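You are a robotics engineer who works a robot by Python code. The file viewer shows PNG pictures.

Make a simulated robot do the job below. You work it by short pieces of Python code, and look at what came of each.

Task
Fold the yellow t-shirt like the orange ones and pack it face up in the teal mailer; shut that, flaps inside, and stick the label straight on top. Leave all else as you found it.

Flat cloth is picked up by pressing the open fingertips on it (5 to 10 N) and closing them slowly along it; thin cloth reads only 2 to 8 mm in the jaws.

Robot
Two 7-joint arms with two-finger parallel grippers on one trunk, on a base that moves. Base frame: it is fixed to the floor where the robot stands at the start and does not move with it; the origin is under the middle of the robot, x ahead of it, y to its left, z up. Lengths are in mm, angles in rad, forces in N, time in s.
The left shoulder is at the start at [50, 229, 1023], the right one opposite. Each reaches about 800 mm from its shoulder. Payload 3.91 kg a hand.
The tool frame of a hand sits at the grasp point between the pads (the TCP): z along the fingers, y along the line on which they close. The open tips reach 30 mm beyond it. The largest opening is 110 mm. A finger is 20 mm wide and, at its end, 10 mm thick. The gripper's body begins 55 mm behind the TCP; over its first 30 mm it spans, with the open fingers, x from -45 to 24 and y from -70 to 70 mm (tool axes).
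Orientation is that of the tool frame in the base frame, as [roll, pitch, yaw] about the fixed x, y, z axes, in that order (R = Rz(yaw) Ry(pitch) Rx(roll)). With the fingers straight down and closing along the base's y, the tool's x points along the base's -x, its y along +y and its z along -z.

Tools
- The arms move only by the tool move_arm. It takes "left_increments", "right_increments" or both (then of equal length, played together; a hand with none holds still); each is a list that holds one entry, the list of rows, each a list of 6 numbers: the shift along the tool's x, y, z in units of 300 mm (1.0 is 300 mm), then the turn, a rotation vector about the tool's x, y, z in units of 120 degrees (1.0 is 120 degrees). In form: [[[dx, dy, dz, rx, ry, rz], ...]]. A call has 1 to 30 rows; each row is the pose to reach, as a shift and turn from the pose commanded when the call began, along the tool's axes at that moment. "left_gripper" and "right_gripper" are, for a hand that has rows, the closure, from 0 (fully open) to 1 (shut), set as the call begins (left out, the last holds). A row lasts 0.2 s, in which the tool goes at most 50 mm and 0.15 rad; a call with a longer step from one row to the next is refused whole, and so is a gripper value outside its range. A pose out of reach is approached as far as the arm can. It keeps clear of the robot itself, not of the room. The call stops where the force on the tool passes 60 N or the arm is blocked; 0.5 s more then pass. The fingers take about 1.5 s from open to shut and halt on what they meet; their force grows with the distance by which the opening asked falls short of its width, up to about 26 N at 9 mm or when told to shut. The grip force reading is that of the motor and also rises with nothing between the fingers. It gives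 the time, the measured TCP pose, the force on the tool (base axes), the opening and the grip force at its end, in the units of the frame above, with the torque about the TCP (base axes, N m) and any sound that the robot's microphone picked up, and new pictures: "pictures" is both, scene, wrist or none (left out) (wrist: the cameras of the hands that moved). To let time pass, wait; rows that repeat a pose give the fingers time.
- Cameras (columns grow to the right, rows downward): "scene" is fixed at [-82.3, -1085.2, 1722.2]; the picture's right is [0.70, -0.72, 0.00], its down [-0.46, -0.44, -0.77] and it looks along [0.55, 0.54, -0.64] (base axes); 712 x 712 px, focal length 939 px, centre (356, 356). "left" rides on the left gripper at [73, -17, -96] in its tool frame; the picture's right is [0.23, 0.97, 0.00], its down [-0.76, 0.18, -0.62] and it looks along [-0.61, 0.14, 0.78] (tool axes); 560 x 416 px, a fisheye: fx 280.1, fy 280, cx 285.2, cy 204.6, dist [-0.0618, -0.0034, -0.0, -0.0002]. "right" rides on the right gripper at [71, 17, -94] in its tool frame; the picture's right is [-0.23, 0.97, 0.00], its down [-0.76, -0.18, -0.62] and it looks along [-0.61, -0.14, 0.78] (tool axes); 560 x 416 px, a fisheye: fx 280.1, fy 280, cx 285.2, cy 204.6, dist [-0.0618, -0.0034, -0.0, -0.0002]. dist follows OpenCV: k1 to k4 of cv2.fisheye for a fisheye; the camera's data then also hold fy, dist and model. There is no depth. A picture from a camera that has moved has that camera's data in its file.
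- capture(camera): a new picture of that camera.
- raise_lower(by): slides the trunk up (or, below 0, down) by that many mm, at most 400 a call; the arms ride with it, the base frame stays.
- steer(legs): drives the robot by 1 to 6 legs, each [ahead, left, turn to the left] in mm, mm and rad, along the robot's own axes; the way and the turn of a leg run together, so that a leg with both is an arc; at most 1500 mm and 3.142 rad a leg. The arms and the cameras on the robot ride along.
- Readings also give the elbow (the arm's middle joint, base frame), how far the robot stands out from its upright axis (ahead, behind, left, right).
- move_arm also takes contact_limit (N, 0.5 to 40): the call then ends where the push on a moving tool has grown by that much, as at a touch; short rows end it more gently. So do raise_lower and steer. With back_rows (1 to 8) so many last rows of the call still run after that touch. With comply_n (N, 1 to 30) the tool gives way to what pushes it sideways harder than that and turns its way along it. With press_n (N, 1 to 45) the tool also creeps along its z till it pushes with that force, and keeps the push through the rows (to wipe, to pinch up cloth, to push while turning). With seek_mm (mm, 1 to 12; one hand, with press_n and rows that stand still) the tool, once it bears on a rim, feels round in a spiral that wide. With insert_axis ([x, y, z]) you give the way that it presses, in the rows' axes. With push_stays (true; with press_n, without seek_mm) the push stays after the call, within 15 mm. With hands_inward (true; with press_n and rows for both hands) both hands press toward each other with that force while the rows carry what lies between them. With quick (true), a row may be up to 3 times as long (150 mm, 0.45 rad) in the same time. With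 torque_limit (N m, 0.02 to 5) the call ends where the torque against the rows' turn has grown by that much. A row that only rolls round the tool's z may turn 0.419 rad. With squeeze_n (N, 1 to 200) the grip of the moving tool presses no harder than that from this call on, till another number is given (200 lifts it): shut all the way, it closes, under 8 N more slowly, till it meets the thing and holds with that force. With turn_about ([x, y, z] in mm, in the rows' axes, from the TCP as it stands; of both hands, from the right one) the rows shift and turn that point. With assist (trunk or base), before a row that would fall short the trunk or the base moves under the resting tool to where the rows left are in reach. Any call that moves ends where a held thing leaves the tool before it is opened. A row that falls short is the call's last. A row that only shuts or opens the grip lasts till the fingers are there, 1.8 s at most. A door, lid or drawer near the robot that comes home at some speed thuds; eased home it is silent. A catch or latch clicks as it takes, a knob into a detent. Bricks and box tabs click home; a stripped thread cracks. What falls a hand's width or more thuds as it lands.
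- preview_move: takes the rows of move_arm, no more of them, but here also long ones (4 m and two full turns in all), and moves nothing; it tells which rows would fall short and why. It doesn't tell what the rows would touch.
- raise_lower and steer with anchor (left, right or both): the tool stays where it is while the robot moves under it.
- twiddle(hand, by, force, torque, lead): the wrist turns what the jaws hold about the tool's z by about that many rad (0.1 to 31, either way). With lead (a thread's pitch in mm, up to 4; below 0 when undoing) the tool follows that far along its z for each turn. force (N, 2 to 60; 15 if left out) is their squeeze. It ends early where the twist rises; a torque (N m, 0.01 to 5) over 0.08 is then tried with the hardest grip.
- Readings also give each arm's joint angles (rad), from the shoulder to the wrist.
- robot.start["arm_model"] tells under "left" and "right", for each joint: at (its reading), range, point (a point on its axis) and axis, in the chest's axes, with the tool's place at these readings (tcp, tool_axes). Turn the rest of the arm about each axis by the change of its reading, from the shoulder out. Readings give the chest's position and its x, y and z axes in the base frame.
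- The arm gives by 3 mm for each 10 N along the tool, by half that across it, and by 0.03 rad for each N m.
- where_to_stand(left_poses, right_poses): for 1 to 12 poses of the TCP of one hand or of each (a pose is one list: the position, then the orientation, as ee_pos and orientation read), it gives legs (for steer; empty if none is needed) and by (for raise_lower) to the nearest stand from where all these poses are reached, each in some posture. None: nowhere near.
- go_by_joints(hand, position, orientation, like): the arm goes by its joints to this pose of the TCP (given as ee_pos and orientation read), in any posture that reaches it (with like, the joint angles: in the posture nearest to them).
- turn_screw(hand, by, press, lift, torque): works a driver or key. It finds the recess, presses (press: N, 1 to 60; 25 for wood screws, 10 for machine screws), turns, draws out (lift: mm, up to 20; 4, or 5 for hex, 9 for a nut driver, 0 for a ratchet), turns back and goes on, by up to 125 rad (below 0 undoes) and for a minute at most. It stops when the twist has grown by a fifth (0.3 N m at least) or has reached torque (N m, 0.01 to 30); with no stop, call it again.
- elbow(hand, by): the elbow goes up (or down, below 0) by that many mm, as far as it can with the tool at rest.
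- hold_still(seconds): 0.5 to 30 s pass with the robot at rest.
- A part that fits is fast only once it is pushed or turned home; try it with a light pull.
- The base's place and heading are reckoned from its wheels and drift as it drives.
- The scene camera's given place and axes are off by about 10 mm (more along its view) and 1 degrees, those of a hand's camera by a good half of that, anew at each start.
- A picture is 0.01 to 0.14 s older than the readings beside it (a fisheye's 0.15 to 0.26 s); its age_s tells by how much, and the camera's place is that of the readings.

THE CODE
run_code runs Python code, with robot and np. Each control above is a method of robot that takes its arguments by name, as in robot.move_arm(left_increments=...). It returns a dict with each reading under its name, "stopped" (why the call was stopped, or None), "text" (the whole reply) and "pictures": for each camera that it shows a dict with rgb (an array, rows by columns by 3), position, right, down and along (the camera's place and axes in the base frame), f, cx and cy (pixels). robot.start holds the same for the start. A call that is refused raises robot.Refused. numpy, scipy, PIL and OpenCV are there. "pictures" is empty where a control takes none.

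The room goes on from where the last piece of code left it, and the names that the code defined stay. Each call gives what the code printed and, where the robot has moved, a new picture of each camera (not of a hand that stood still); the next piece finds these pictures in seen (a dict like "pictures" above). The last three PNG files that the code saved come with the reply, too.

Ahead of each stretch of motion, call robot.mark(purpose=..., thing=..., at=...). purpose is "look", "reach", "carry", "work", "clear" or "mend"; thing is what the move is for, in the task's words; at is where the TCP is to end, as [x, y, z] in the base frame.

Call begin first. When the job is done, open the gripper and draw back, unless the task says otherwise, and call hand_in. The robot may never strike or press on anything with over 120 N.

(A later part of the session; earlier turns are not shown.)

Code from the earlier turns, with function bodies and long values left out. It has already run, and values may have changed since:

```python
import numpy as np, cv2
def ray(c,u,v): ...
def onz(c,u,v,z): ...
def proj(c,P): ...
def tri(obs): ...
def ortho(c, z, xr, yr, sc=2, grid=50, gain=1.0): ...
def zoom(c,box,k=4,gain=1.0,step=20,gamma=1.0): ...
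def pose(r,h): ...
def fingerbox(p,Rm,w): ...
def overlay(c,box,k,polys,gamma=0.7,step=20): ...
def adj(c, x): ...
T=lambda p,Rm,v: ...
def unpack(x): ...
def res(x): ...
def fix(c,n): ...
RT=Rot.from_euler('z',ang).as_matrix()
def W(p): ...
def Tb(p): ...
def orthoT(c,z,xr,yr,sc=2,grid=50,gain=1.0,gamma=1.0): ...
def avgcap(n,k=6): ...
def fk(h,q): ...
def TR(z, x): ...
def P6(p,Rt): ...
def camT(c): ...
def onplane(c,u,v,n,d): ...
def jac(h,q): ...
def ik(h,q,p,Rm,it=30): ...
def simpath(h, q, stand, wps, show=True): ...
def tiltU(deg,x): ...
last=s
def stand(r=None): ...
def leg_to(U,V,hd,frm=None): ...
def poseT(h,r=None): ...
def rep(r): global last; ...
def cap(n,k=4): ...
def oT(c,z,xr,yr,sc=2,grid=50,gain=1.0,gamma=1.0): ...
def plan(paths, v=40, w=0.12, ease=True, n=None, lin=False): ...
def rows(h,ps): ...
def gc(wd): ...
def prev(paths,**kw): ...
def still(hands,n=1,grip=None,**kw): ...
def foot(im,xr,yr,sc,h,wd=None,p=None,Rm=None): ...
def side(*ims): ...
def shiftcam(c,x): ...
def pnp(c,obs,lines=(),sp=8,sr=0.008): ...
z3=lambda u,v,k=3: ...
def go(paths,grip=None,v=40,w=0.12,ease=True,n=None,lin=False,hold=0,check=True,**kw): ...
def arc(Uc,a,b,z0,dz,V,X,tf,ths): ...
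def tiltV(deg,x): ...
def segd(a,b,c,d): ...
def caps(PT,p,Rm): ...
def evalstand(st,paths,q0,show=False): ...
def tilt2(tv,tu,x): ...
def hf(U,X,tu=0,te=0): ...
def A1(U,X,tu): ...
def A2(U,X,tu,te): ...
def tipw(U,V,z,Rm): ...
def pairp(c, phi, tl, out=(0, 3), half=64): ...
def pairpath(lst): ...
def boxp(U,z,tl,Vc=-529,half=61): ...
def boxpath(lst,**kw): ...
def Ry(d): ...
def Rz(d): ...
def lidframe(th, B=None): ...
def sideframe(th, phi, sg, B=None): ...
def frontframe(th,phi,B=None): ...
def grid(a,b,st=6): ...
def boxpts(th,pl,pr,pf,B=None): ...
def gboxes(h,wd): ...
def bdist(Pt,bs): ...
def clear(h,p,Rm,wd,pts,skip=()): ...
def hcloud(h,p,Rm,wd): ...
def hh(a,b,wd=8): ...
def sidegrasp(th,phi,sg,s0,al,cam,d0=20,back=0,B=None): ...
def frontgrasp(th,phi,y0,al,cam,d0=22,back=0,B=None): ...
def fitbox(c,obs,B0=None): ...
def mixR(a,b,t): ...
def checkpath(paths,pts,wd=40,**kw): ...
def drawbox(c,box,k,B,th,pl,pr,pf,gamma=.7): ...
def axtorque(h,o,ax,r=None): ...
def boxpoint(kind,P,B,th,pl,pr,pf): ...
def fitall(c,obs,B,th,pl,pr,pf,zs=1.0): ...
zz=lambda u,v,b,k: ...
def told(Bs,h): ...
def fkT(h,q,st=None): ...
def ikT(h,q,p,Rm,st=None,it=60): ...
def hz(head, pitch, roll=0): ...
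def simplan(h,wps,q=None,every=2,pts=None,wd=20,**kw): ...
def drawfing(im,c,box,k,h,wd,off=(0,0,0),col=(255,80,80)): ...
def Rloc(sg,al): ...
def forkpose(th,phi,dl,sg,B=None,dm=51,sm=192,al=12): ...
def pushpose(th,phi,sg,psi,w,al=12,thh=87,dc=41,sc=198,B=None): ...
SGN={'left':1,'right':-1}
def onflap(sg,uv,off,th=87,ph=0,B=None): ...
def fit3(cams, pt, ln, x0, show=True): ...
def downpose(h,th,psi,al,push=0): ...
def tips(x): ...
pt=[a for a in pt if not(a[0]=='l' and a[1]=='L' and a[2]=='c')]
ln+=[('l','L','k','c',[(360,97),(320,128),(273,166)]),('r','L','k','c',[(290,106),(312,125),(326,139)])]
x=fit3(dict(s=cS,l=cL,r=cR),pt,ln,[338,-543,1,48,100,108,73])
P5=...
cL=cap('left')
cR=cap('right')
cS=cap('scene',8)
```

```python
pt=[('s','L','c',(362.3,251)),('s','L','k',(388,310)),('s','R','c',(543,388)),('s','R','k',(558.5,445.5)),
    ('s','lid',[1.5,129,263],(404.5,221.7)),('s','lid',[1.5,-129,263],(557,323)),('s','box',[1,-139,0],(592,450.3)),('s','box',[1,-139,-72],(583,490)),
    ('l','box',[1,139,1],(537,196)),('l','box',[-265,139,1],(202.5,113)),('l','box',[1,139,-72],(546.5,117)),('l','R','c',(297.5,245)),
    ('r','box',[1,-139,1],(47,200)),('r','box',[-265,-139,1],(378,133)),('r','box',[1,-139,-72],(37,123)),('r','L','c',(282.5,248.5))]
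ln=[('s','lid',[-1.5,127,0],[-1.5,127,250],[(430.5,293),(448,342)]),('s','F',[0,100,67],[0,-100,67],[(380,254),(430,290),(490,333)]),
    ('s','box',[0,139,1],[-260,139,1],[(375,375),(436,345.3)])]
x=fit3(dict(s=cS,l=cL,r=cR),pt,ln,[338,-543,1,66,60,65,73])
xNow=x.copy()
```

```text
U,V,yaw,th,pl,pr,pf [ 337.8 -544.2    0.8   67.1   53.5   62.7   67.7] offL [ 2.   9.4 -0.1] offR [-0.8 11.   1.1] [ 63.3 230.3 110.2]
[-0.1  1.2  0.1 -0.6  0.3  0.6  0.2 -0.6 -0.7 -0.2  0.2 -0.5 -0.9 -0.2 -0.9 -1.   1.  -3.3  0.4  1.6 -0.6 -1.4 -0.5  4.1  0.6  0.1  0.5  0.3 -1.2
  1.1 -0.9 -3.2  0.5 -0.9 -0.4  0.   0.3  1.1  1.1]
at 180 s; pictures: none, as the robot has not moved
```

```python
BH={'left':dict(U=340.3,V=-535.5,z=868.6,yaw=0.8),'right':dict(U=337.3,V=-533,z=870,yaw=0.8)}
WH={'left':50,'right':44}; DH={'left':47,'right':41}; SC=208; EPS=18
def hookR(h,th,eps=EPS,al=4,B=None):
    sg=SGN[h]; o,Rm=lidframe(th,B or BH[h]); return Rm@Rz(-sg*eps)@Rloc(sg,al)
def hookpose(h,th,phi,off=0,eps=EPS,al=4,w=None,dc=None,B=None):
    sg=SGN[h]; B=B or BH[h]; w=w or WH[h]; dc=dc or DH[h]
    o,Rm=sideframe(th,phi,sg,B); n=Rm[:,0]; Rh=hookR(h,th,eps,al,B)
    so=-np.sign(Rloc(sg,12)[0,1])   # front finger
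    ref=Rh@[0,so*(w/2+2),28]
    C=np.array([[x,so*(w/2+y),28] for x in(-8,8) for y in(2,8)])@Rh.T
    lift=3.5+(ref@n-(C@n).min())+off
    return o+Rm@[lift,sg*dc,SC]-ref,Rh
def inlid(h,p,Rh,th,w,B=None):
    o,Rm=lidframe(th,B or BH[h]); so=np.sign(Rloc(SGN[h],12)[0,1])
    return [np.round((p+Rh@[0,so*y,30]-o)@Rm,1) for y in(w/2,-w/2,-w/2-10)]
for h in SGN:
    for ph in(xNow[4] if h=='left' else xNow[5],70,88,102):
        a=hookpose(h,67,ph); print(h,round(ph),np.round(a[0]),np.round(a[1][:,2],2),inlid(h,*a,67,WH[h]))
ptsN={h:boxpts(67,53.5,62.7,68,BH[h]) for h in SGN}
PA={}
for h,sg in SGN.items():
    p0,R0=poseT(h); pre=hookpose(h,67,xNow[4] if h=='left' else xNow[5],off=9); out=np.array([0,sg,0.])
    PA[h]=[(p0+out*32+[8,0,28],mixR(R0,pre[1],.15)),(np.array([165,p0[1]+sg*58,1005]),mixR(R0,pre[1],.55)),(pre[0]+out*24+[-6,0,-3],pre[1]),pre]
    PD=[hookpose(h,67,102)]+[hookpose(h,th,102) for th in(55,43,31,19)]
    simpath(h,last[h+'_joint angles'],stand(),PA[h]+PD)
    checkpath({h:PA[h]},ptsN[h],wd=WH[h]); print(clear(h,*PD[-1],WH[h],boxpts(19,102,102,68,BH[h])),round(hcloud(h,*PD[-1],WH[h])[:,2].min()))
```

```text
left 54 [ 256. -357. 1062.] [-0.24 -0.95 -0.18] [array([ 14.6, 143.2, 207.9]), array([-33. , 158.7, 207.9]), array([-42.5, 161.8, 207.9])]
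left 70 [ 248. -370. 1059.] [-0.24 -0.95 -0.18] [array([  6.1, 130.6, 207.9]), array([-41.4, 146.1, 207.9]), array([-50.9, 149.2, 207.9])]
left 88 [ 245. -384. 1057.] [-0.24 -0.95 -0.18] [array([  2. , 116.2, 207.9]), array([-45.5, 131.7, 207.9]), array([-55.1, 134.7, 207.9])]
left 102 [ 245. -396. 1057.] [-0.24 -0.95 -0.18] [array([  2. , 104.7, 207.9]), array([-45.5, 120.1, 207.9]), array([-55. , 123.2, 207.9])]
right 63 [ 255. -705. 1062.] [-0.27  0.95 -0.18] [array([   9. , -135.7,  207.9]), array([ -32.8, -149.3,  207.9]), array([ -42.3, -152.4,  207.9])]
right 70 [ 252. -700. 1061.] [-0.27  0.95 -0.18] [array([   6.1, -130.4,  207.9]), array([ -35.8, -144. ,  207.9]), array([ -45.3, -147.1,  207.9])]
right 88 [ 249. -687. 1060.] [-0.27  0.95 -0.18] [array([   2.3, -117.9,  207.9]), array([ -39.5, -131.4,  207.9]), array([ -49.1, -134.5,  207.9])]
right 102 [ 249. -677. 1060.] [-0.27  0.95 -0.18] [array([   2.2, -107.8,  207.9]), array([ -39.6, -121.4,  207.9]), array([ -49.2, -124.4,  207.9])]
l [ 130. -354.  930.] err 0.0 q [ 0.46  1.21 -1.02  1.89  2.48 -0.82 -1.85] elb [-104.  -21. 1116.] wr [ 125. -176.  997.]
l [ 165. -328. 1005.] err 0.1 q [ 0.61  1.19 -0.92  1.76  2.56 -1.14 -1.9 ] elb [ -84.  -24. 1122.] wr [ 183. -145. 1056.]
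l [ 255. -326. 1061.] err 0.2 q [ 0.91  0.87 -0.9   1.3   2.53 -1.54 -1.94] elb [   8.  -79. 1101.] wr [ 301. -145. 1096.]
l [ 261. -350. 1064.] err 0.0 q [ 0.93  0.82 -0.91  1.32  2.51 -1.49 -1.91] elb [  17.  -88. 1099.] wr [ 307. -169. 1099.]
l [ 245. -396. 1057.] err 0.0 q [ 0.89  0.8  -0.94  1.45  2.48 -1.36 -1.87] elb [  16.  -93. 1088.] wr [ 291. -215. 1092.]
l [ 208. -396. 1033.] err 0.0 q [ 0.76  0.9  -0.9   1.64  2.42 -1.23 -2.07] elb [ -18.  -71. 1083.] wr [ 246. -216. 1078.]
l [ 176. -397. 1003.] err 0.0 q [ 0.62  0.98 -0.87  1.78  2.36 -1.11 -2.29] elb [ -50.  -57. 1078.] wr [ 204. -216. 1054.]
l [ 152. -397.  966.] err 0.0 q [ 0.47  1.02 -0.84  1.85  2.3  -0.99 -2.55] elb [ -77.  -50. 1072.] wr [ 168. -217. 1023.]
l [ 136. -397.  925.] err 0.0 q [ 0.32  1.01 -0.81  1.86  2.25 -0.9  -2.83] elb [ -99.  -51. 1059.] wr [ 140. -217.  985.]
left {'lid': 29, 'L': 7, 'R': 277, 'F': 55, 'rim': 13}
{'lid': 2, 'L': 2, 'R': 227, 'F': 44, 'rim': 14} 872
r [ 127. -715.  927.] err 0.0 q [ 0.91  1.27 -1.58  1.9  -0.4   0.74  1.06] elb [  -71. -1054.  1154.] wr [ 125. -892.  994.]
r [ 165. -741. 1005.] err 0.1 q [ 1.05  1.26 -1.48  1.77 -0.36  1.08  1.06] elb [  -59. -1053.  1168.] wr [ 187. -923. 1055.]
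r [ 253. -737. 1061.] err 0.2 q [ 1.2   0.96 -1.4   1.33 -0.34  1.45  1.02] elb [   23. -1005.  1155.] wr [ 304. -917. 1096.]
r [ 259. -713. 1064.] err 0.0 q [ 1.21  0.92 -1.4   1.33 -0.35  1.4   1.04] elb [  34. -996. 1153.] wr [ 310. -893. 1099.]
r [ 249. -677. 1060.] err 0.0 q [ 1.2   0.9  -1.41  1.43 -0.36  1.28  1.06] elb [  37. -992. 1149.] wr [ 300. -857. 1095.]
r [ 211. -678. 1037.] err 0.0 q [ 1.11  1.01 -1.4   1.63 -0.42  1.14  0.86] elb [    6. -1015.  1146.] wr [ 254. -857. 1081.]
r [ 179. -678. 1006.] err 0.0 q [ 1.01  1.09 -1.38  1.77 -0.48  1.01  0.63] elb [  -21. -1029.  1141.] wr [ 212. -858. 1058.]
r [ 154. -679.  970.] err 0.0 q [ 0.88  1.14 -1.37  1.84 -0.53  0.89  0.36] elb [  -42. -1037.  1133.] wr [ 176. -859. 1027.]
r [ 138. -679.  929.] err 0.0 q [ 0.74  1.15 -1.35  1.86 -0.54  0.78  0.05] elb [  -57. -1038.  1119.] wr [ 147. -859.  989.]
right {'lid': 19, 'L': 269, 'R': 10, 'F': 50, 'rim': 11}
{'lid': 3, 'L': 230, 'R': 2, 'F': 44, 'rim': 19} 876
at 180 s; pictures: none, as the robot has not moved
```

```python
robot.mark(purpose='mend',thing="mailer's side flaps",at=list(W(PA['right'][-1][0])))
go(PA,v=26,grip=WH)
cL=cap('left'); cR=cap('right'); cS=cap('scene')
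side(zoom(cL,(130,0,500,300),3,gamma=.5,step=20)).save('a.png'); zoom(cR,(70,0,440,300),3,gamma=.45,step=20).save('b.png')
```

```text
t 183.1 stopped: None stand [-213.23 -535.82    0.01 1223.2 ]
  left p [ 260.5 -351.  1064. ] z [-0.25 -0.95 -0.19] x [ 0.41  0.07 -0.91] F [ 0.3  0.2 -0.1] w 49.8 gf 0.0 elb [  19.  -85. 1097.] q [ 0.91  0.83 -0.9   1.34  2.5  -1.48 -1.91]
  right p [ 259.5 -713.  1063.9] z [-0.27  0.94 -0.19] x [ 0.41 -0.06 -0.91] F [-0.   0.2 -1. ] w 44.3 gf 0.1 elb [  33. -998. 1150.] q [ 1.18  0.93 -1.36  1.36 -0.37  1.4   1.06]
  extra {"left joints allow a turn about the tool's z of": [1.222, -5.061], "right joints allow a turn about the tool's z of": [2.443, -4.363]}
at 183 s; pictures: scene, right, left, a.png, b.png
```

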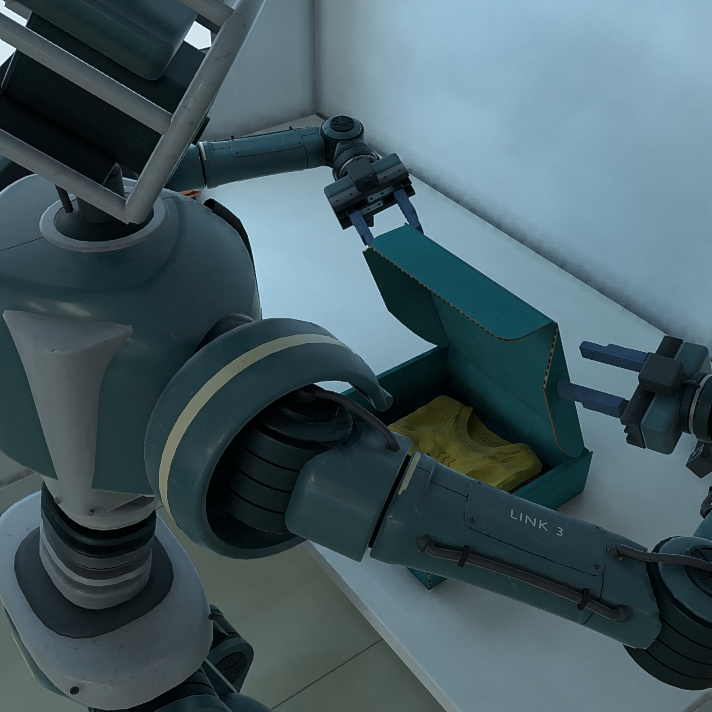

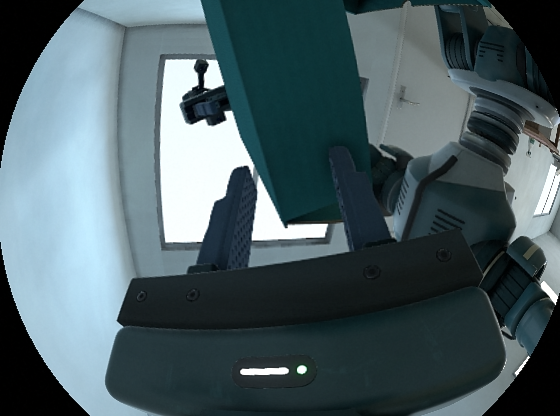

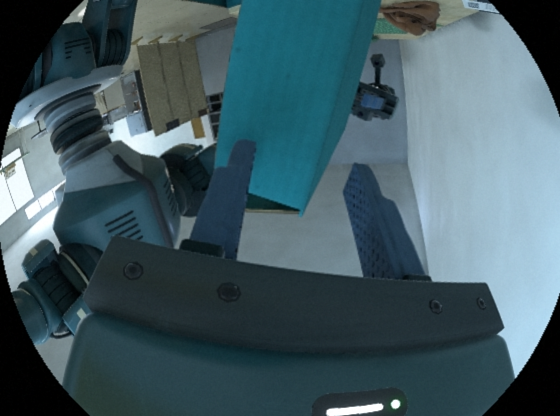

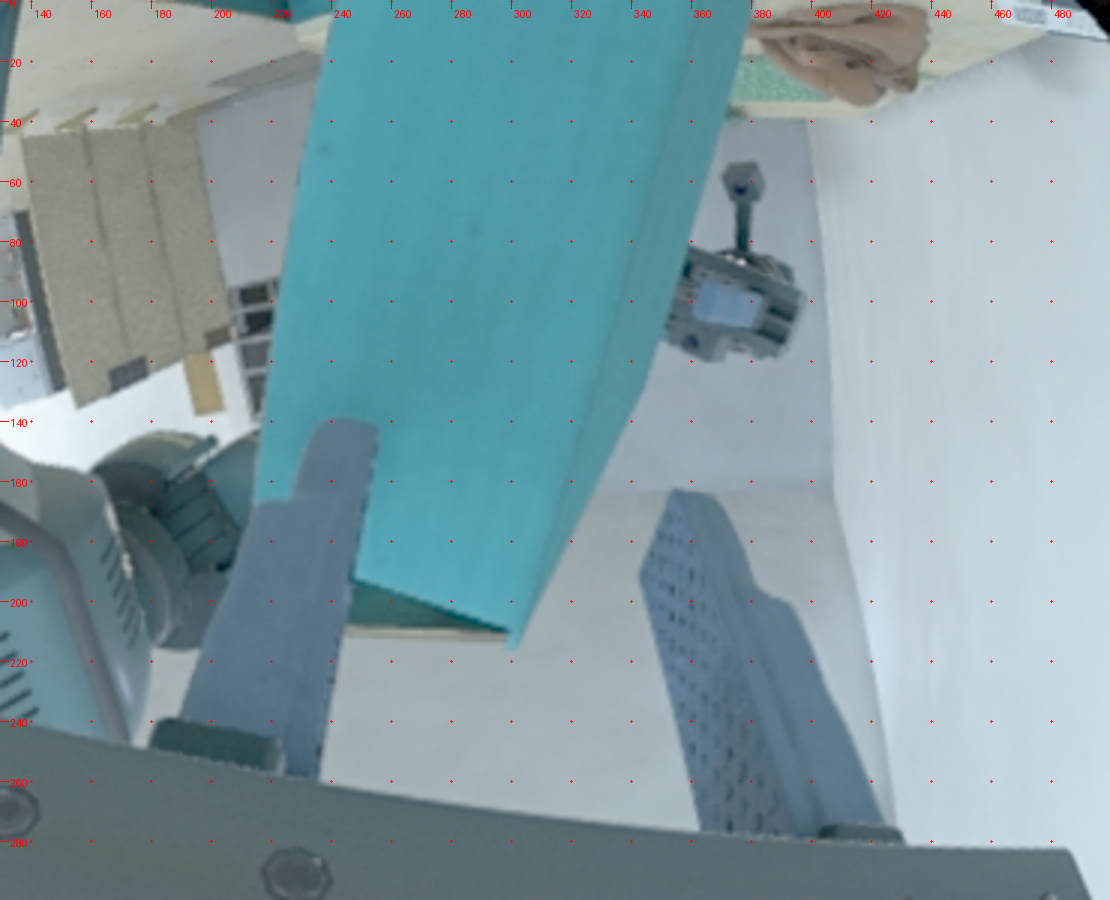

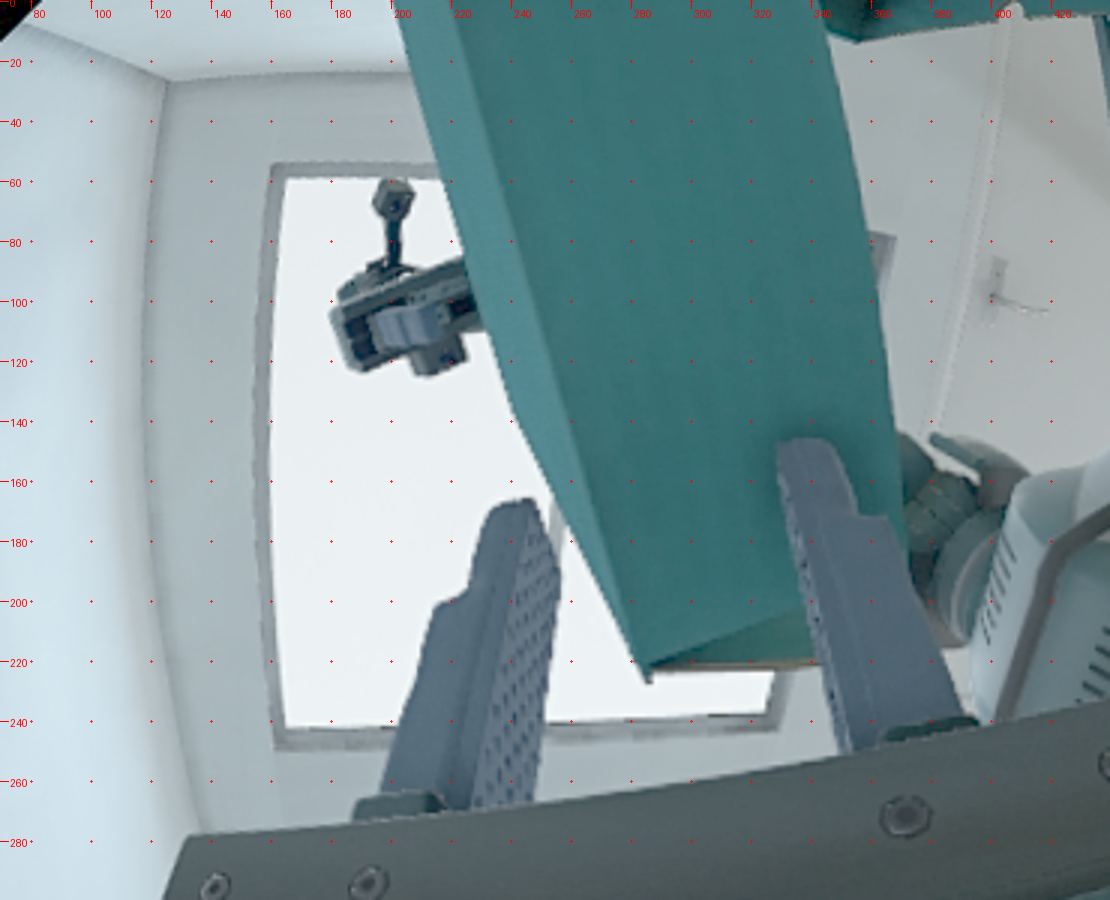

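```python
pt=[('s','L','c',(362.3,251)),('s','L','k',(388,310)),('s','R','c',(543,388)),('s','R','k',(558.5,445.5)),
    ('s','lid',[1.5,129,263],(404.5,221.7)),('s','lid',[1.5,-129,263],(557,323)),('s','box',[1,-139,0],(592,450.3)),('s','box',[1,-139,-72],(583,490)),
    ('l','lid',[0,129,263],(300,216)),('l','lid',[1.5,-129,263],(344,128)),('r','lid',[0,-129,263],(286,227)),('r','lid',[1.5,129,263],(241.5,139))]
ln=[('l','lid',[1.5,129,0],[1.5,129,250],[(362,0),(340,80),(320,150)]),('l','L','k','c',[(240,0),(226,80),(214,165)]),('l','lid',[1.5,-129,0],[1.5,-129,250],[(379,0),(360,80)]),
    ('r','lid',[1.5,-129,0],[1.5,-129,250],[(221,0),(243,80),(268,170)]),('r','R','k','c',[(344,0),(359,80),(371,175)]),('r','lid',[1.5,129,0],[1.5,129,250],[(201,0),(224,80)])]
x=fit3(dict(s=cS,l=cL,r=cR),pt,ln,xNow[:7])
for h,off in(('left',x[7:10]),('right',x[10:13])):
    B=dict(U=x[0]+off[0],V=x[1]+off[1],z=868.4+off[2],yaw=x[2]); print(h,{k:round(v,1) for k,v in B.items()},inlid(h,*poseT(h),x[3],WH[h],B),'model',inlid(h,*poseT(h),67,WH[h]))
# where the cameras put the fingertips
for h,c in(('left',cL),('right',cR)):
    p,Rh=poseT(h); print(h,[np.round(proj(c,p+Rh@[xx,y,30]),1) for xx in(10,-10) for y in(-WH[h]/2,WH[h]/2)])
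```

```text
U,V,yaw,th,pl,pr,pf [ 335.3 -545.1    1.5   67.7   51.2   65.2   67.7] offL [ 5.   5.4 -5.1] offR [-2.  15.6  2.3] [ 63.4 229.7 109.4]
[-0.5  0.6 -1.1 -0.5  0.6  0.3 -0.5 -0.4 -0.6  0.2  2.7 -0.9 -0.8  0.4 -0.8 -0.4 -0.1  0.3 -1.1  1.5  2.2  1.9  0.1 -4.6 -0.5  0.9  1.5  1.  -1.
  0.2 -1.1 -2.7 -1.4 -0.7  0.5 -1.6  0.6  0.3  0.6  0.7]
left {'U': np.float64(340.4), 'V': np.float64(-539.7), 'z': np.float64(863.3), 'yaw': np.float64(1.5)} [array([ 20.9, 154.3, 212.4]), array([-26.4, 170.5, 211.7]), array([-35.9, 173.7, 211.5])] model [array([ 19.7, 149.3, 207.9]), array([-27.8, 164.9, 207.9]), array([-37.3, 168.1, 207.9])]
right {'U': np.float64(333.3), 'V': np.float64(-529.5), 'z': np.float64(870.7), 'yaw': np.float64(1.5)} [array([  12.6, -146.3,  206.4]), array([ -29.4, -159.4,  206. ]), array([ -39. , -162.4,  206. ])] model [array([  13.5, -143.6,  207.7]), array([ -28.4, -157.2,  207.8]), array([ -37.9, -160.3,  207.8])]
left [array([256.2, 142.8]), array([352.8, 162.7]), array([249.9, 176.7]), array([340.6, 193.4])]
right [array([249. , 164.8]), array([327.3, 148.8]), array([259.3, 192.6]), array([332.6, 178.7])]
at 183 s; pictures: none, as the robot has not moved
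```

```python
F0={h:np.array(last[h+'_ft_force'])@RT for h in SGN}
PB={'left':[hookpose('left',67,53.5,off=5),hookpose('left',67,55)]+[hookpose('left',67,ph) for ph in(72,88,102)],
    'right':[hookpose('right',67,ph) for ph in(64,73,82,92,102)]}
robot.mark(purpose='work',thing="mailer's side flaps",at=list(W(PB['right'][-1][0])))
go(PB,v=8)
cL=cap('left'); cR=cap('right'); cS=cap('scene')
side(zoom(cL,(170,0,460,280),3,gamma=.5,step=20),zoom(cR,(140,0,430,280),3,gamma=.45,step=20)).save('a.png')
zoom(cS,(345,205,610,520),3,gamma=.6,step=10).save('b.png')
```

```text
t 185.4 stopped: None stand [-213.23 -535.82    0.01 1222.8 ]
  left p [ 244.8 -394.2 1057.3] z [-0.25 -0.95 -0.19] x [ 0.41  0.07 -0.91] F [-0.1  3.7  0.8] w 50.0 gf 0.6 elb [  17.  -91. 1085.] q [ 0.87  0.8  -0.91  1.46  2.46 -1.36 -1.86]
  right p [ 248.9 -678.2 1059.5] z [-0.27  0.94 -0.19] x [ 0.41 -0.06 -0.91] F [ 0.  -2.7 -1.3] w 44.5 gf 0.6 elb [  38. -994. 1149.] q [ 1.18  0.91 -1.4   1.45 -0.36  1.28  1.07]
  extra {"left joints allow a turn about the tool's z of": [1.222, -5.061], "right joints allow a turn about the tool's z of": [2.443, -4.538]}
at 185 s; pictures: scene, right, left, a.png, b.png
```

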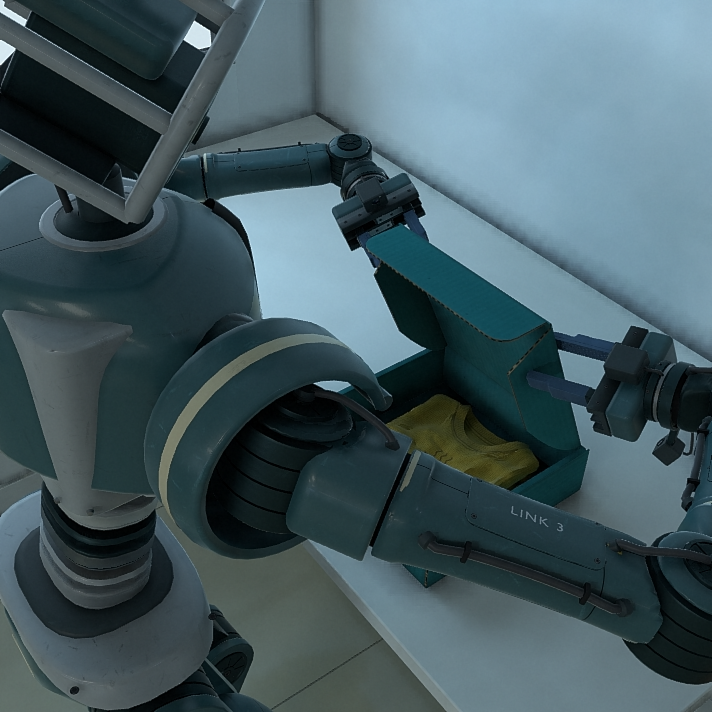

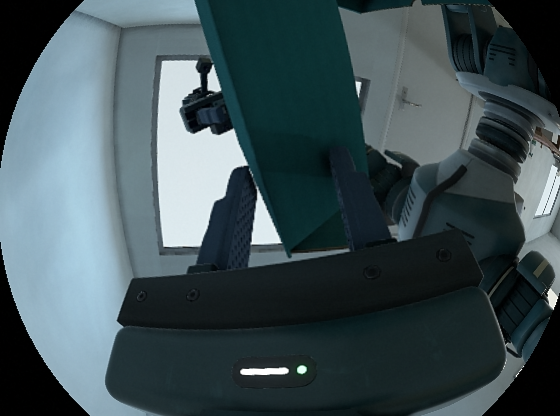

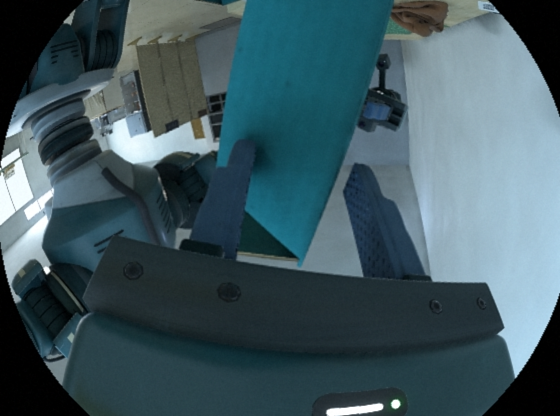

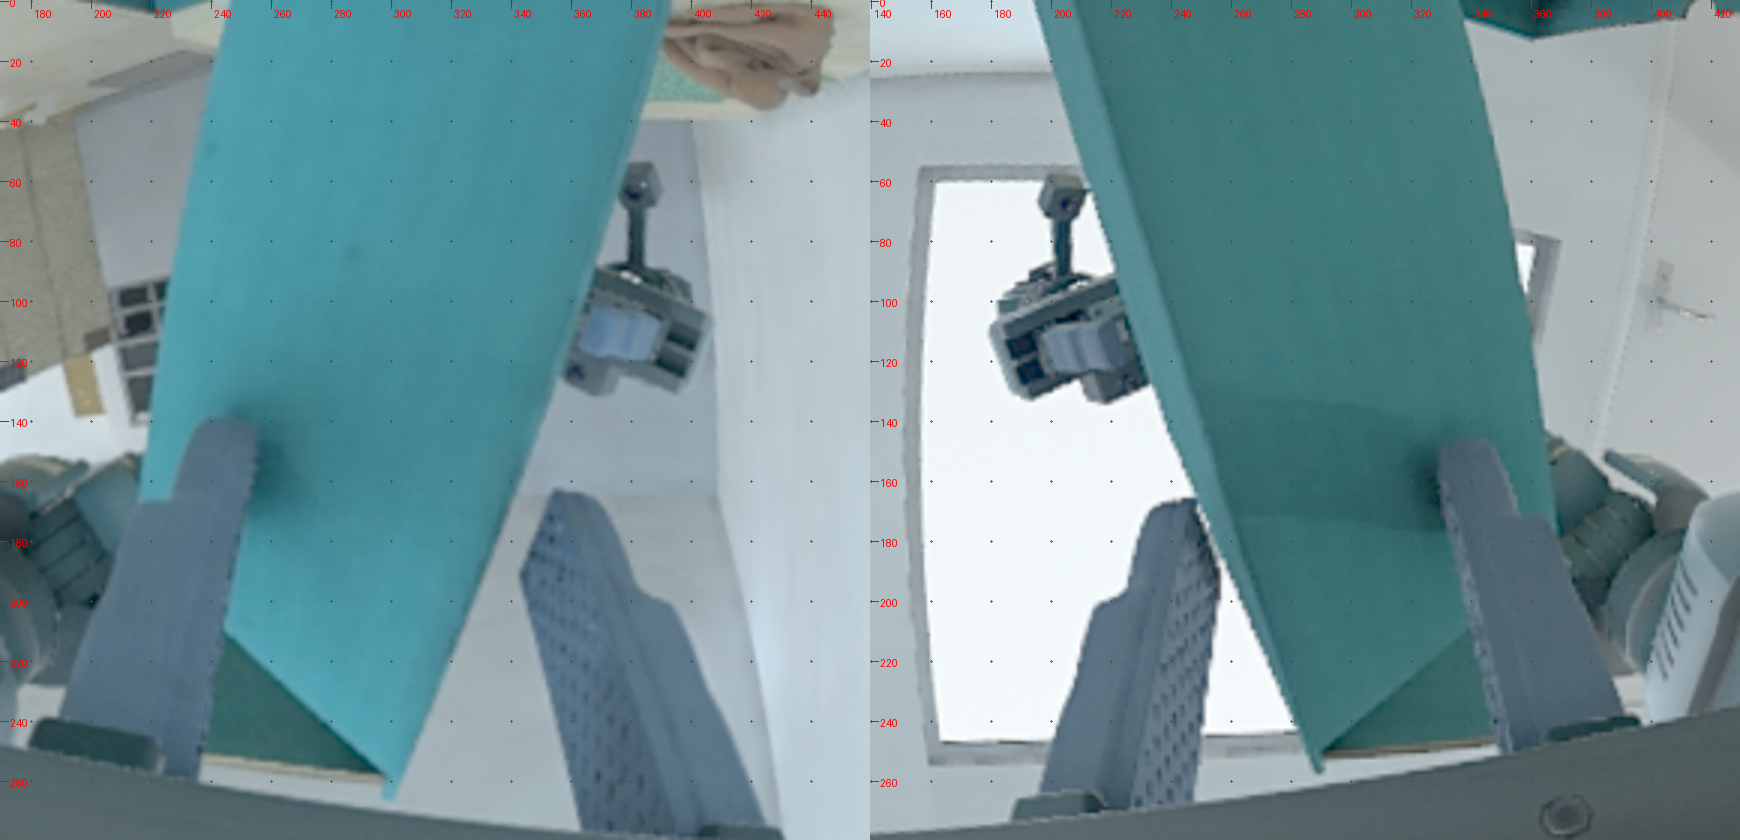

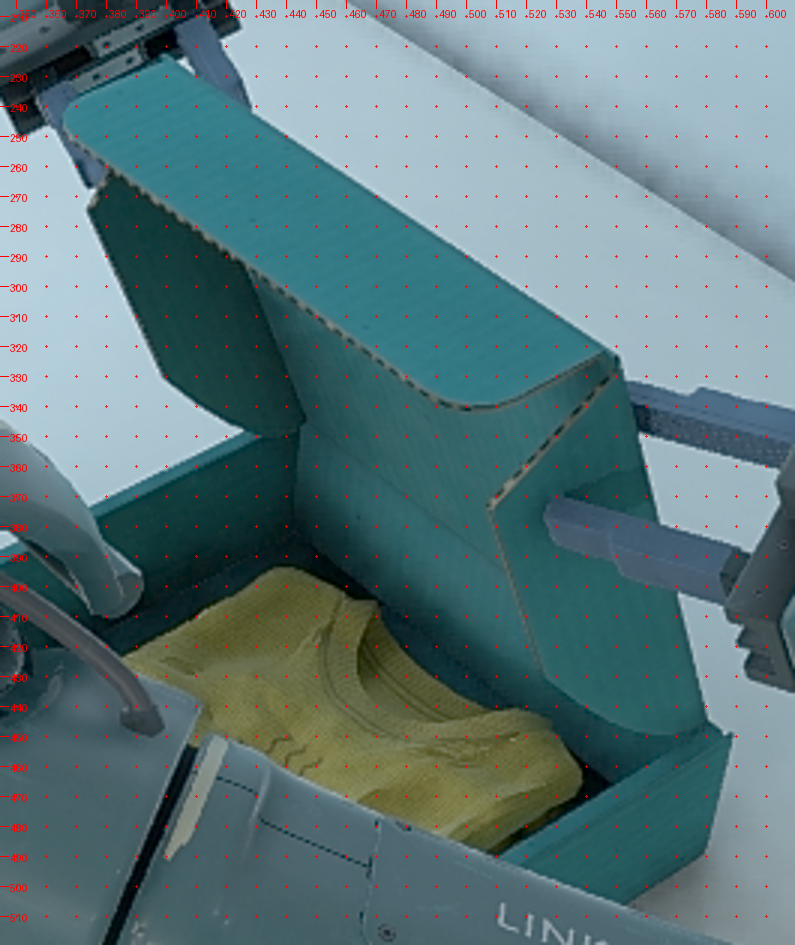

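```python
pt=[('s','L','c',(374,273)),('s','L','k',(399.5,330.5)),('s','R','c',(507.7,373.5)),('s','R','k',(525.5,430)),
    ('s','lid',[1.5,129,263],(398.7,223)),('s','lid',[1.5,-129,263],(551,323.3)),('s','box',[1,-139,0],(588.7,448.5)),('s','box',[1,-139,-72],(579.5,488.5)),
    ('l','lid',[0,129,263],(299,266)),('r','lid',[0,-129,263],(289.5,257)),('r','lid',[1.5,129,263],(240.5,152))]
ln=[('l','lid',[1.5,129,0],[1.5,129,250],[(391,0),(368,80),(340,160)]),('l','L','k','c',[(244,0),(229,80),(216,165)]),
    ('r','lid',[1.5,-129,0],[1.5,-129,250],[(207,0),(233,80),(262,170)]),('r','R','k','c',[(337,0),(355,80),(368,170)]),('r','lid',[1.5,129,0],[1.5,129,250],[(194.5,0),(218,80)])]
x=fit3(dict(s=cS,l=cL,r=cR),pt,ln,[334,-540,1,66,100,104,68])
for h,off in(('left',x[7:10]),('right',x[10:13])):
    B=dict(U=x[0]+off[0],V=x[1]+off[1],z=868.4+off[2],yaw=x[2]); print(h,{k:round(v,1) for k,v in B.items()},inlid(h,*poseT(h),x[3],WH[h],B))
```

```text
U,V,yaw,th,pl,pr,pf [ 334.9 -539.7    0.9   66.9   99.8   95.7   68. ] offL [ 2.   2.1 -3.7] offR [-4.  17.6  6.5] [ 65.1 233.  113.8]
[-1.   1.5 -0.7  0.5  0.8  1.2  1.2  0.4  0.3 -1.6  0.8 -1.3 -1.6  0.4 -1.3 -0.7  0.5  1.1  3.9  2.8 -1.1 -8.2 -1.4 -0.6  1.5  1.6 -0.9 -0.3  0.7
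 -0.7 -0.8 -1.1 -0.5 -0.6 -0.9  0.2]
left {'U': np.float64(336.9), 'V': np.float64(-537.7), 'z': np.float64(864.7), 'yaw': np.float64(0.9)} [array([  7.2, 108.6, 210.3]), array([-40.2, 124.5, 210.4]), array([-49.7, 127.6, 210.4])]
right {'U': np.float64(330.9), 'V': np.float64(-522.1), 'z': np.float64(874.9), 'yaw': np.float64(0.9)} [array([   6.3, -119.4,  200.7]), array([ -35.5, -133. ,  200.9]), array([ -45. , -136.1,  201. ])]
at 185 s; pictures: none, as the robot has not moved
```

```python
HG={'left':np.array([337.5,-536,868.]),'right':np.array([333.5,-531,871.])}; YW=0.9
T0={h:hookpose(h,67,102) for h in SGN}
def rotpose(h,th,push=0):
    A=Rz(YW)@Ry(th-67)@Rz(YW).T; p,Rh=T0[h]
    return HG[h]+A@(p-HG[h])+[0,-SGN[h]*push,0],A@Rh
PD={h:[rotpose(h,th,pu) for th,pu in((59,.5),(51,1),(43,1),(35,1))] for h in SGN}
robot.mark(purpose='work',thing="mailer's lid",at=list(W(PD['right'][-1][0])))
go(PD,v=14)
cL=cap('left'); cR=cap('right'); cS=cap('scene')
side(zoom(cL,(170,0,460,280),3,gamma=.5,step=20),zoom(cR,(140,0,430,280),3,gamma=.45,step=20)).save('a.png')
```

```text
t 188.1 stopped: None stand [-213.23 -535.82    0.01 1222.5 ]
  left p [ 158.8 -399.2  980. ] z [-0.1  -0.95 -0.29] x [ 0.83  0.08 -0.55] F [0.2 2.7 0.4] w 49.8 gf 0.1 elb [ -67.  -49. 1074.] q [ 0.51  1.01 -0.85  1.86  2.31 -1.01 -2.45]
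  right p [ 161.9 -677.2  984.7] z [-0.13  0.95 -0.29] x [ 0.83 -0.05 -0.55] F [ 0.  -2.7  0. ] w 44.5 gf 1.0 elb [  -36. -1036.  1135.] q [ 0.9   1.14 -1.35  1.84 -0.52  0.92  0.45]
  extra {"left joints allow a turn about the tool's z of": [0.698, -5.76], "right joints allow a turn about the tool's z of": [3.142, -3.84]}
at 188 s; pictures: scene, right, left, a.png
```

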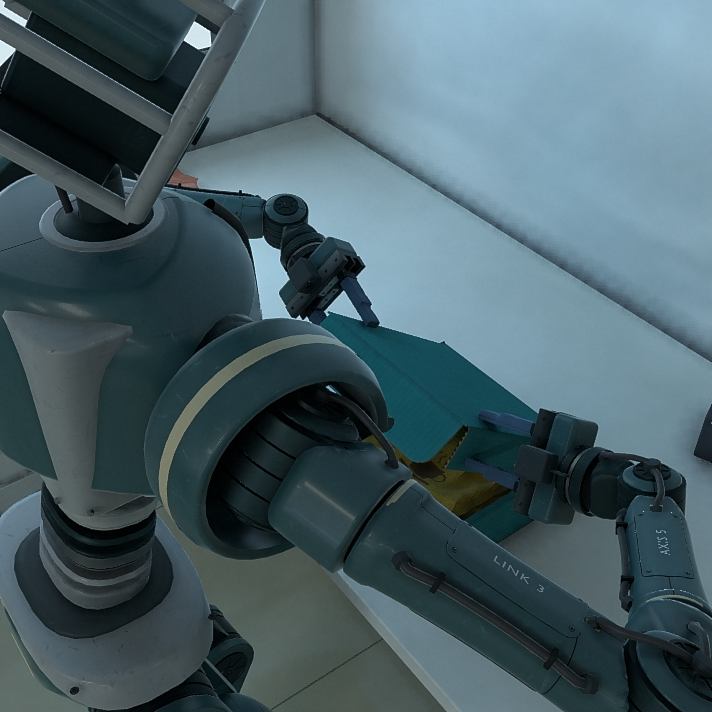

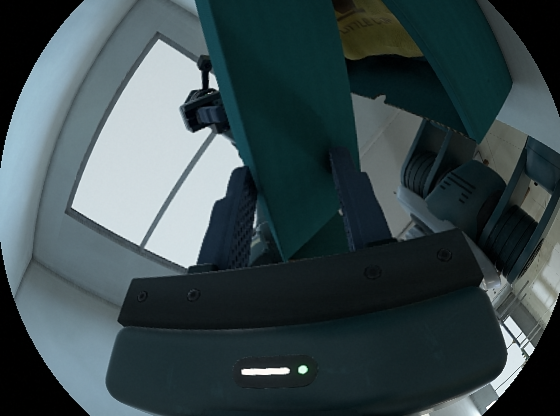

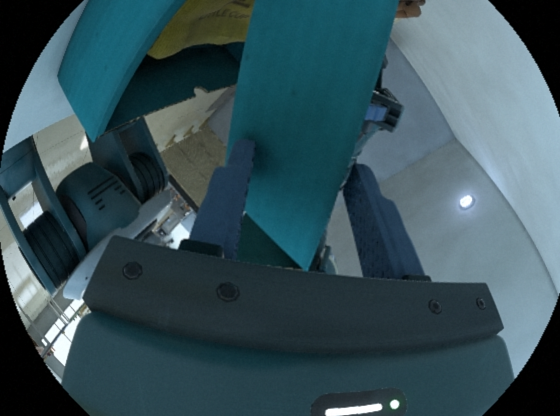

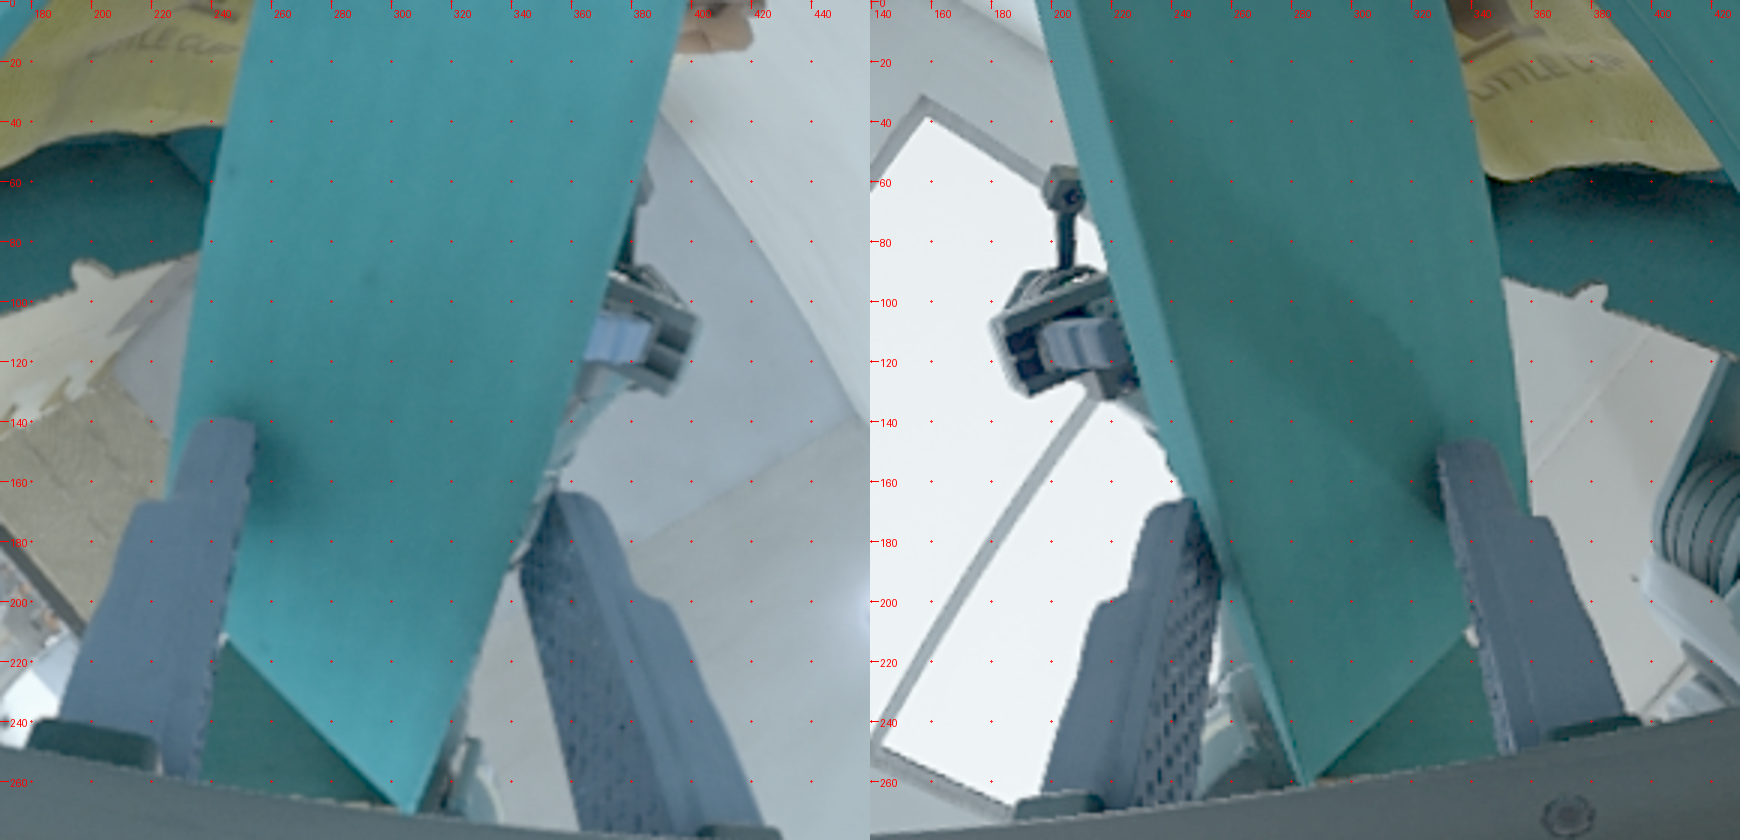

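```python
PD={h:[rotpose(h,th,1) for th in(29,24,18.5)] for h in SGN}
robot.mark(purpose='work',thing="mailer's lid",at=list(W(PD['right'][-1][0])))
go(PD,v=8,contact_limit=5)
cL=cap('left'); cR=cap('right'); cS=cap('scene')
side(zoom(cL,(100,0,460,280),2,gamma=.5,step=20),zoom(cR,(140,0,500,280),2,gamma=.45,step=20)).save('a.png')
```

```text
t 191.1 stopped: None stand [-213.23 -535.82    0.01 1222.5 ]
  left p [ 133.6 -398.7  925. ] z [-0.02 -0.95 -0.31] x [ 0.95  0.08 -0.3 ] F [-0.1  2.3  0.2] w 50.0 gf 0.9 elb [-100.  -49. 1058.] q [ 0.29  1.01 -0.79  1.88  2.24 -0.89 -2.83]
  right p [ 136.7 -677.6  930.1] z [-0.05  0.95 -0.31] x [ 0.95 -0.05 -0.3 ] F [ 0.  -2.6  0.3] w 44.7 gf 1.2 elb [  -58. -1038.  1118.] q [ 0.71  1.16 -1.32  1.88 -0.55  0.78  0.05]
  extra {"left joints allow a turn about the tool's z of": [0.349, -6.283], "right joints allow a turn about the tool's z of": [3.665, -3.316]}
at 191 s; pictures: scene, right, left, a.png
```

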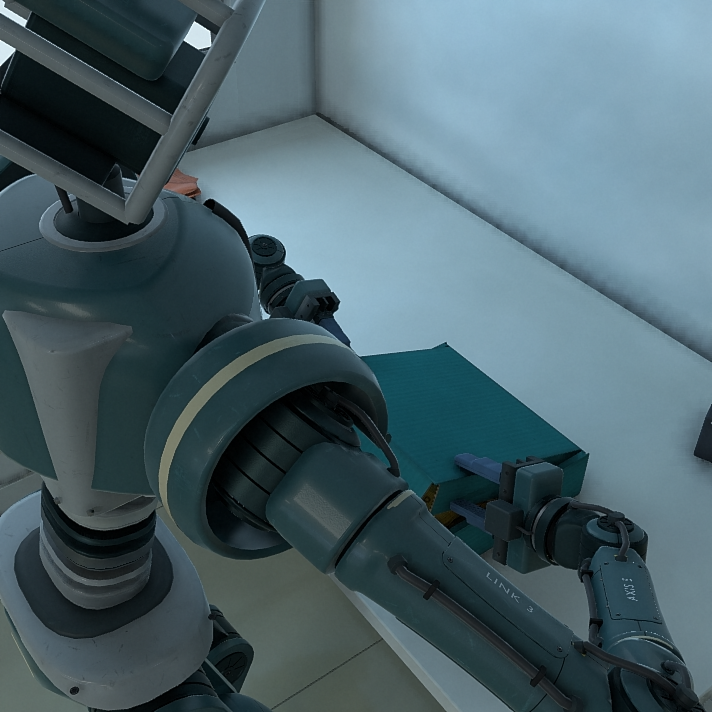

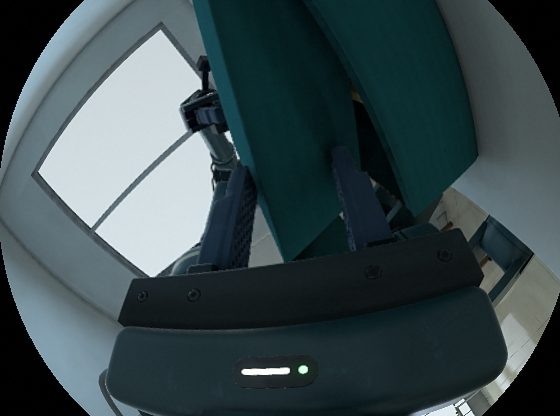

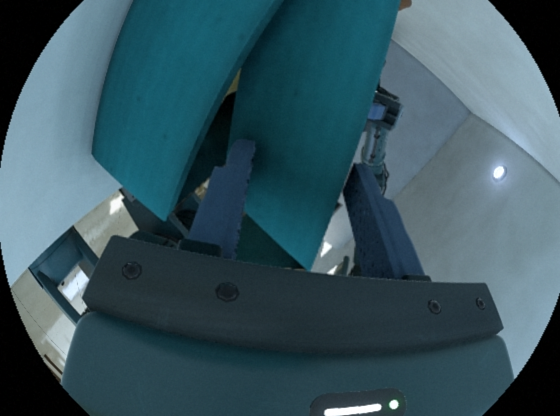

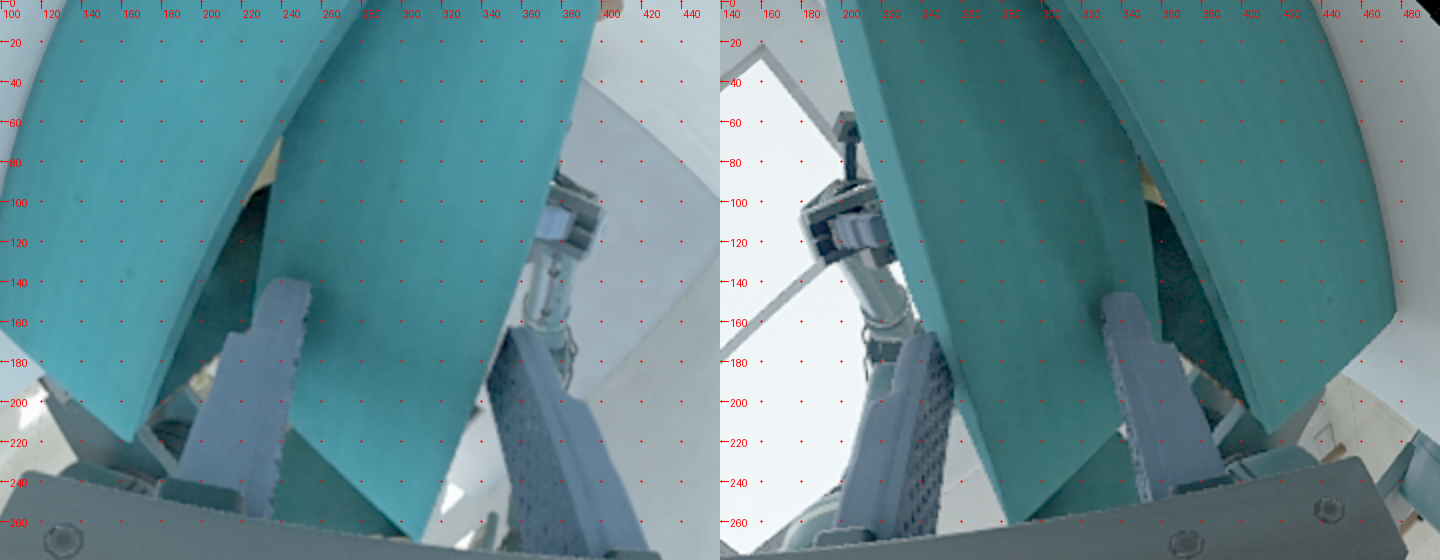

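```python
zoom(cS,(340,320,620,560),4,gamma=.6,step=10).save('a.png')
BLq=dict(U=337.0,V=-535.0,z=868.5,yaw=0.9); BRq=dict(U=333.5,V=-530.5,z=871,yaw=0.9)
def fingerpts(w,which=(1,-1)):
    return np.array([[xx,sg*(w/2+y),28] for sg in which for xx in(-8,8) for y in(2,8)],float)
def lidpress(th,s,v,Rh,w,B,off=0):
    o,Rm=lidframe(th,B); n=Rm[:,0]; C=fingerpts(w)@Rh.T; c=C[np.argmin(C@n)]
    return o+Rm@[3.5+off,v,s]-c,Rh
RLt=TR([0.15,-0.5,-0.85],[0.95,0.33,0])
tgt=lidpress(19,62,10,RLt,50,BLq,off=10); print(np.round(tgt[0]),np.round(RLt,2))
p0,R0=poseT('left'); pr0,Rr0=poseT('right')
PL=[(p0+[0,11,0],R0),(p0+[0,22,14],mixR(R0,RLt,.05)),(p0+[22,16,62],mixR(R0,RLt,.35)),(np.array([215,-470,990.]),mixR(R0,RLt,.8)),(tgt[0]+[-4,2,18],RLt),tgt]
PR=[(pr0+[0,-11,0],Rr0)]*6
simpath('left',last['left_joint angles'],stand(),PL)
ptsq=boxpts(19,89,89,68,BLq)
for a in plan({'left':PL},v=15)['left'][::2]: print(np.round(a[0]),clear('left',*a,50,ptsq))
print(hh(tgt,PR[0],50), clear('left',*lidpress(0,62,10,RLt,50,BLq),50,boxpts(0,89,89,90,BLq)))
```

```text
[ 295. -536.  942.] [[ 0.95  0.28  0.15]
 [ 0.32 -0.81 -0.5 ]
 [-0.02  0.52 -0.85]]
l [ 134. -388.  925.] err 0.0 q [ 0.28  1.03 -0.77  1.86  2.26 -0.92 -2.86] elb [-106.  -48. 1061.] wr [ 137. -207.  985.]
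l [ 134. -377.  939.] err 0.0 q [ 0.3   1.09 -0.76  1.9   2.26 -0.91 -2.82] elb [-108.  -38. 1077.] wr [ 136. -199. 1005.]
l [ 156. -383.  987.] err 0.1 q [ 0.56  1.14 -0.84  2.05  1.98 -0.9  -2.4 ] elb [ -82.  -30. 1108.] wr [ 148. -223. 1090.]
l [ 215. -470.  990.] err 0.0 q [ 0.93  0.75 -1.07  1.97  1.39 -1.12 -1.81] elb [  29. -105. 1087.] wr [ 193. -352. 1137.]
l [ 291. -534.  960.] err 0.1 q [ 1.06  0.42 -1.18  1.57  1.25 -1.19 -1.81] elb [  91. -195. 1087.] wr [ 263. -439. 1122.]
l [ 295. -536.  942.] err 0.0 q [ 1.04  0.4  -1.19  1.53  1.24 -1.16 -1.84] elb [  89. -199. 1080.] wr [ 267. -441. 1104.]
[ 134. -394.  925.] {'lid': 3, 'L': 0, 'R': 233, 'F': 45, 'rim': 13}
[ 134. -377.  938.] {'lid': 13, 'L': 12, 'R': 250, 'F': 44, 'rim': 26}
[ 140. -378.  966.] {'lid': 16, 'L': 14, 'R': 250, 'F': 46, 'rim': 52}
[ 157. -383.  987.] {'lid': 19, 'L': 19, 'R': 247, 'F': 57, 'rim': 73}
[ 175. -405.  989.] {'lid': 15, 'L': 15, 'R': 226, 'F': 71, 'rim': 73}
[ 189. -430.  990.] {'lid': 20, 'L': 29, 'R': 202, 'F': 75, 'rim': 77}
[ 204. -455.  990.] {'lid': 25, 'L': 45, 'R': 180, 'F': 69, 'rim': 86}
[ 222. -477.  990.] {'lid': 31, 'L': 59, 'R': 161, 'F': 77, 'rim': 97}
[ 243. -497.  986.] {'lid': 34, 'L': 66, 'R': 145, 'F': 94, 'rim': 107}
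[ 264. -514.  979.] {'lid': 35, 'L': 75, 'R': 130, 'F': 112, 'rim': 114}
[ 285. -530.  967.] {'lid': 31, 'L': 82, 'R': 114, 'F': 129, 'rim': 112}
[ 295. -536.  947.] {'lid': 15, 'L': 75, 'R': 99, 'F': 135, 'rim': 97}
150 {'lid': 1, 'L': 69, 'R': 86, 'F': 139, 'rim': 70}
at 191 s; pictures: a.png
```

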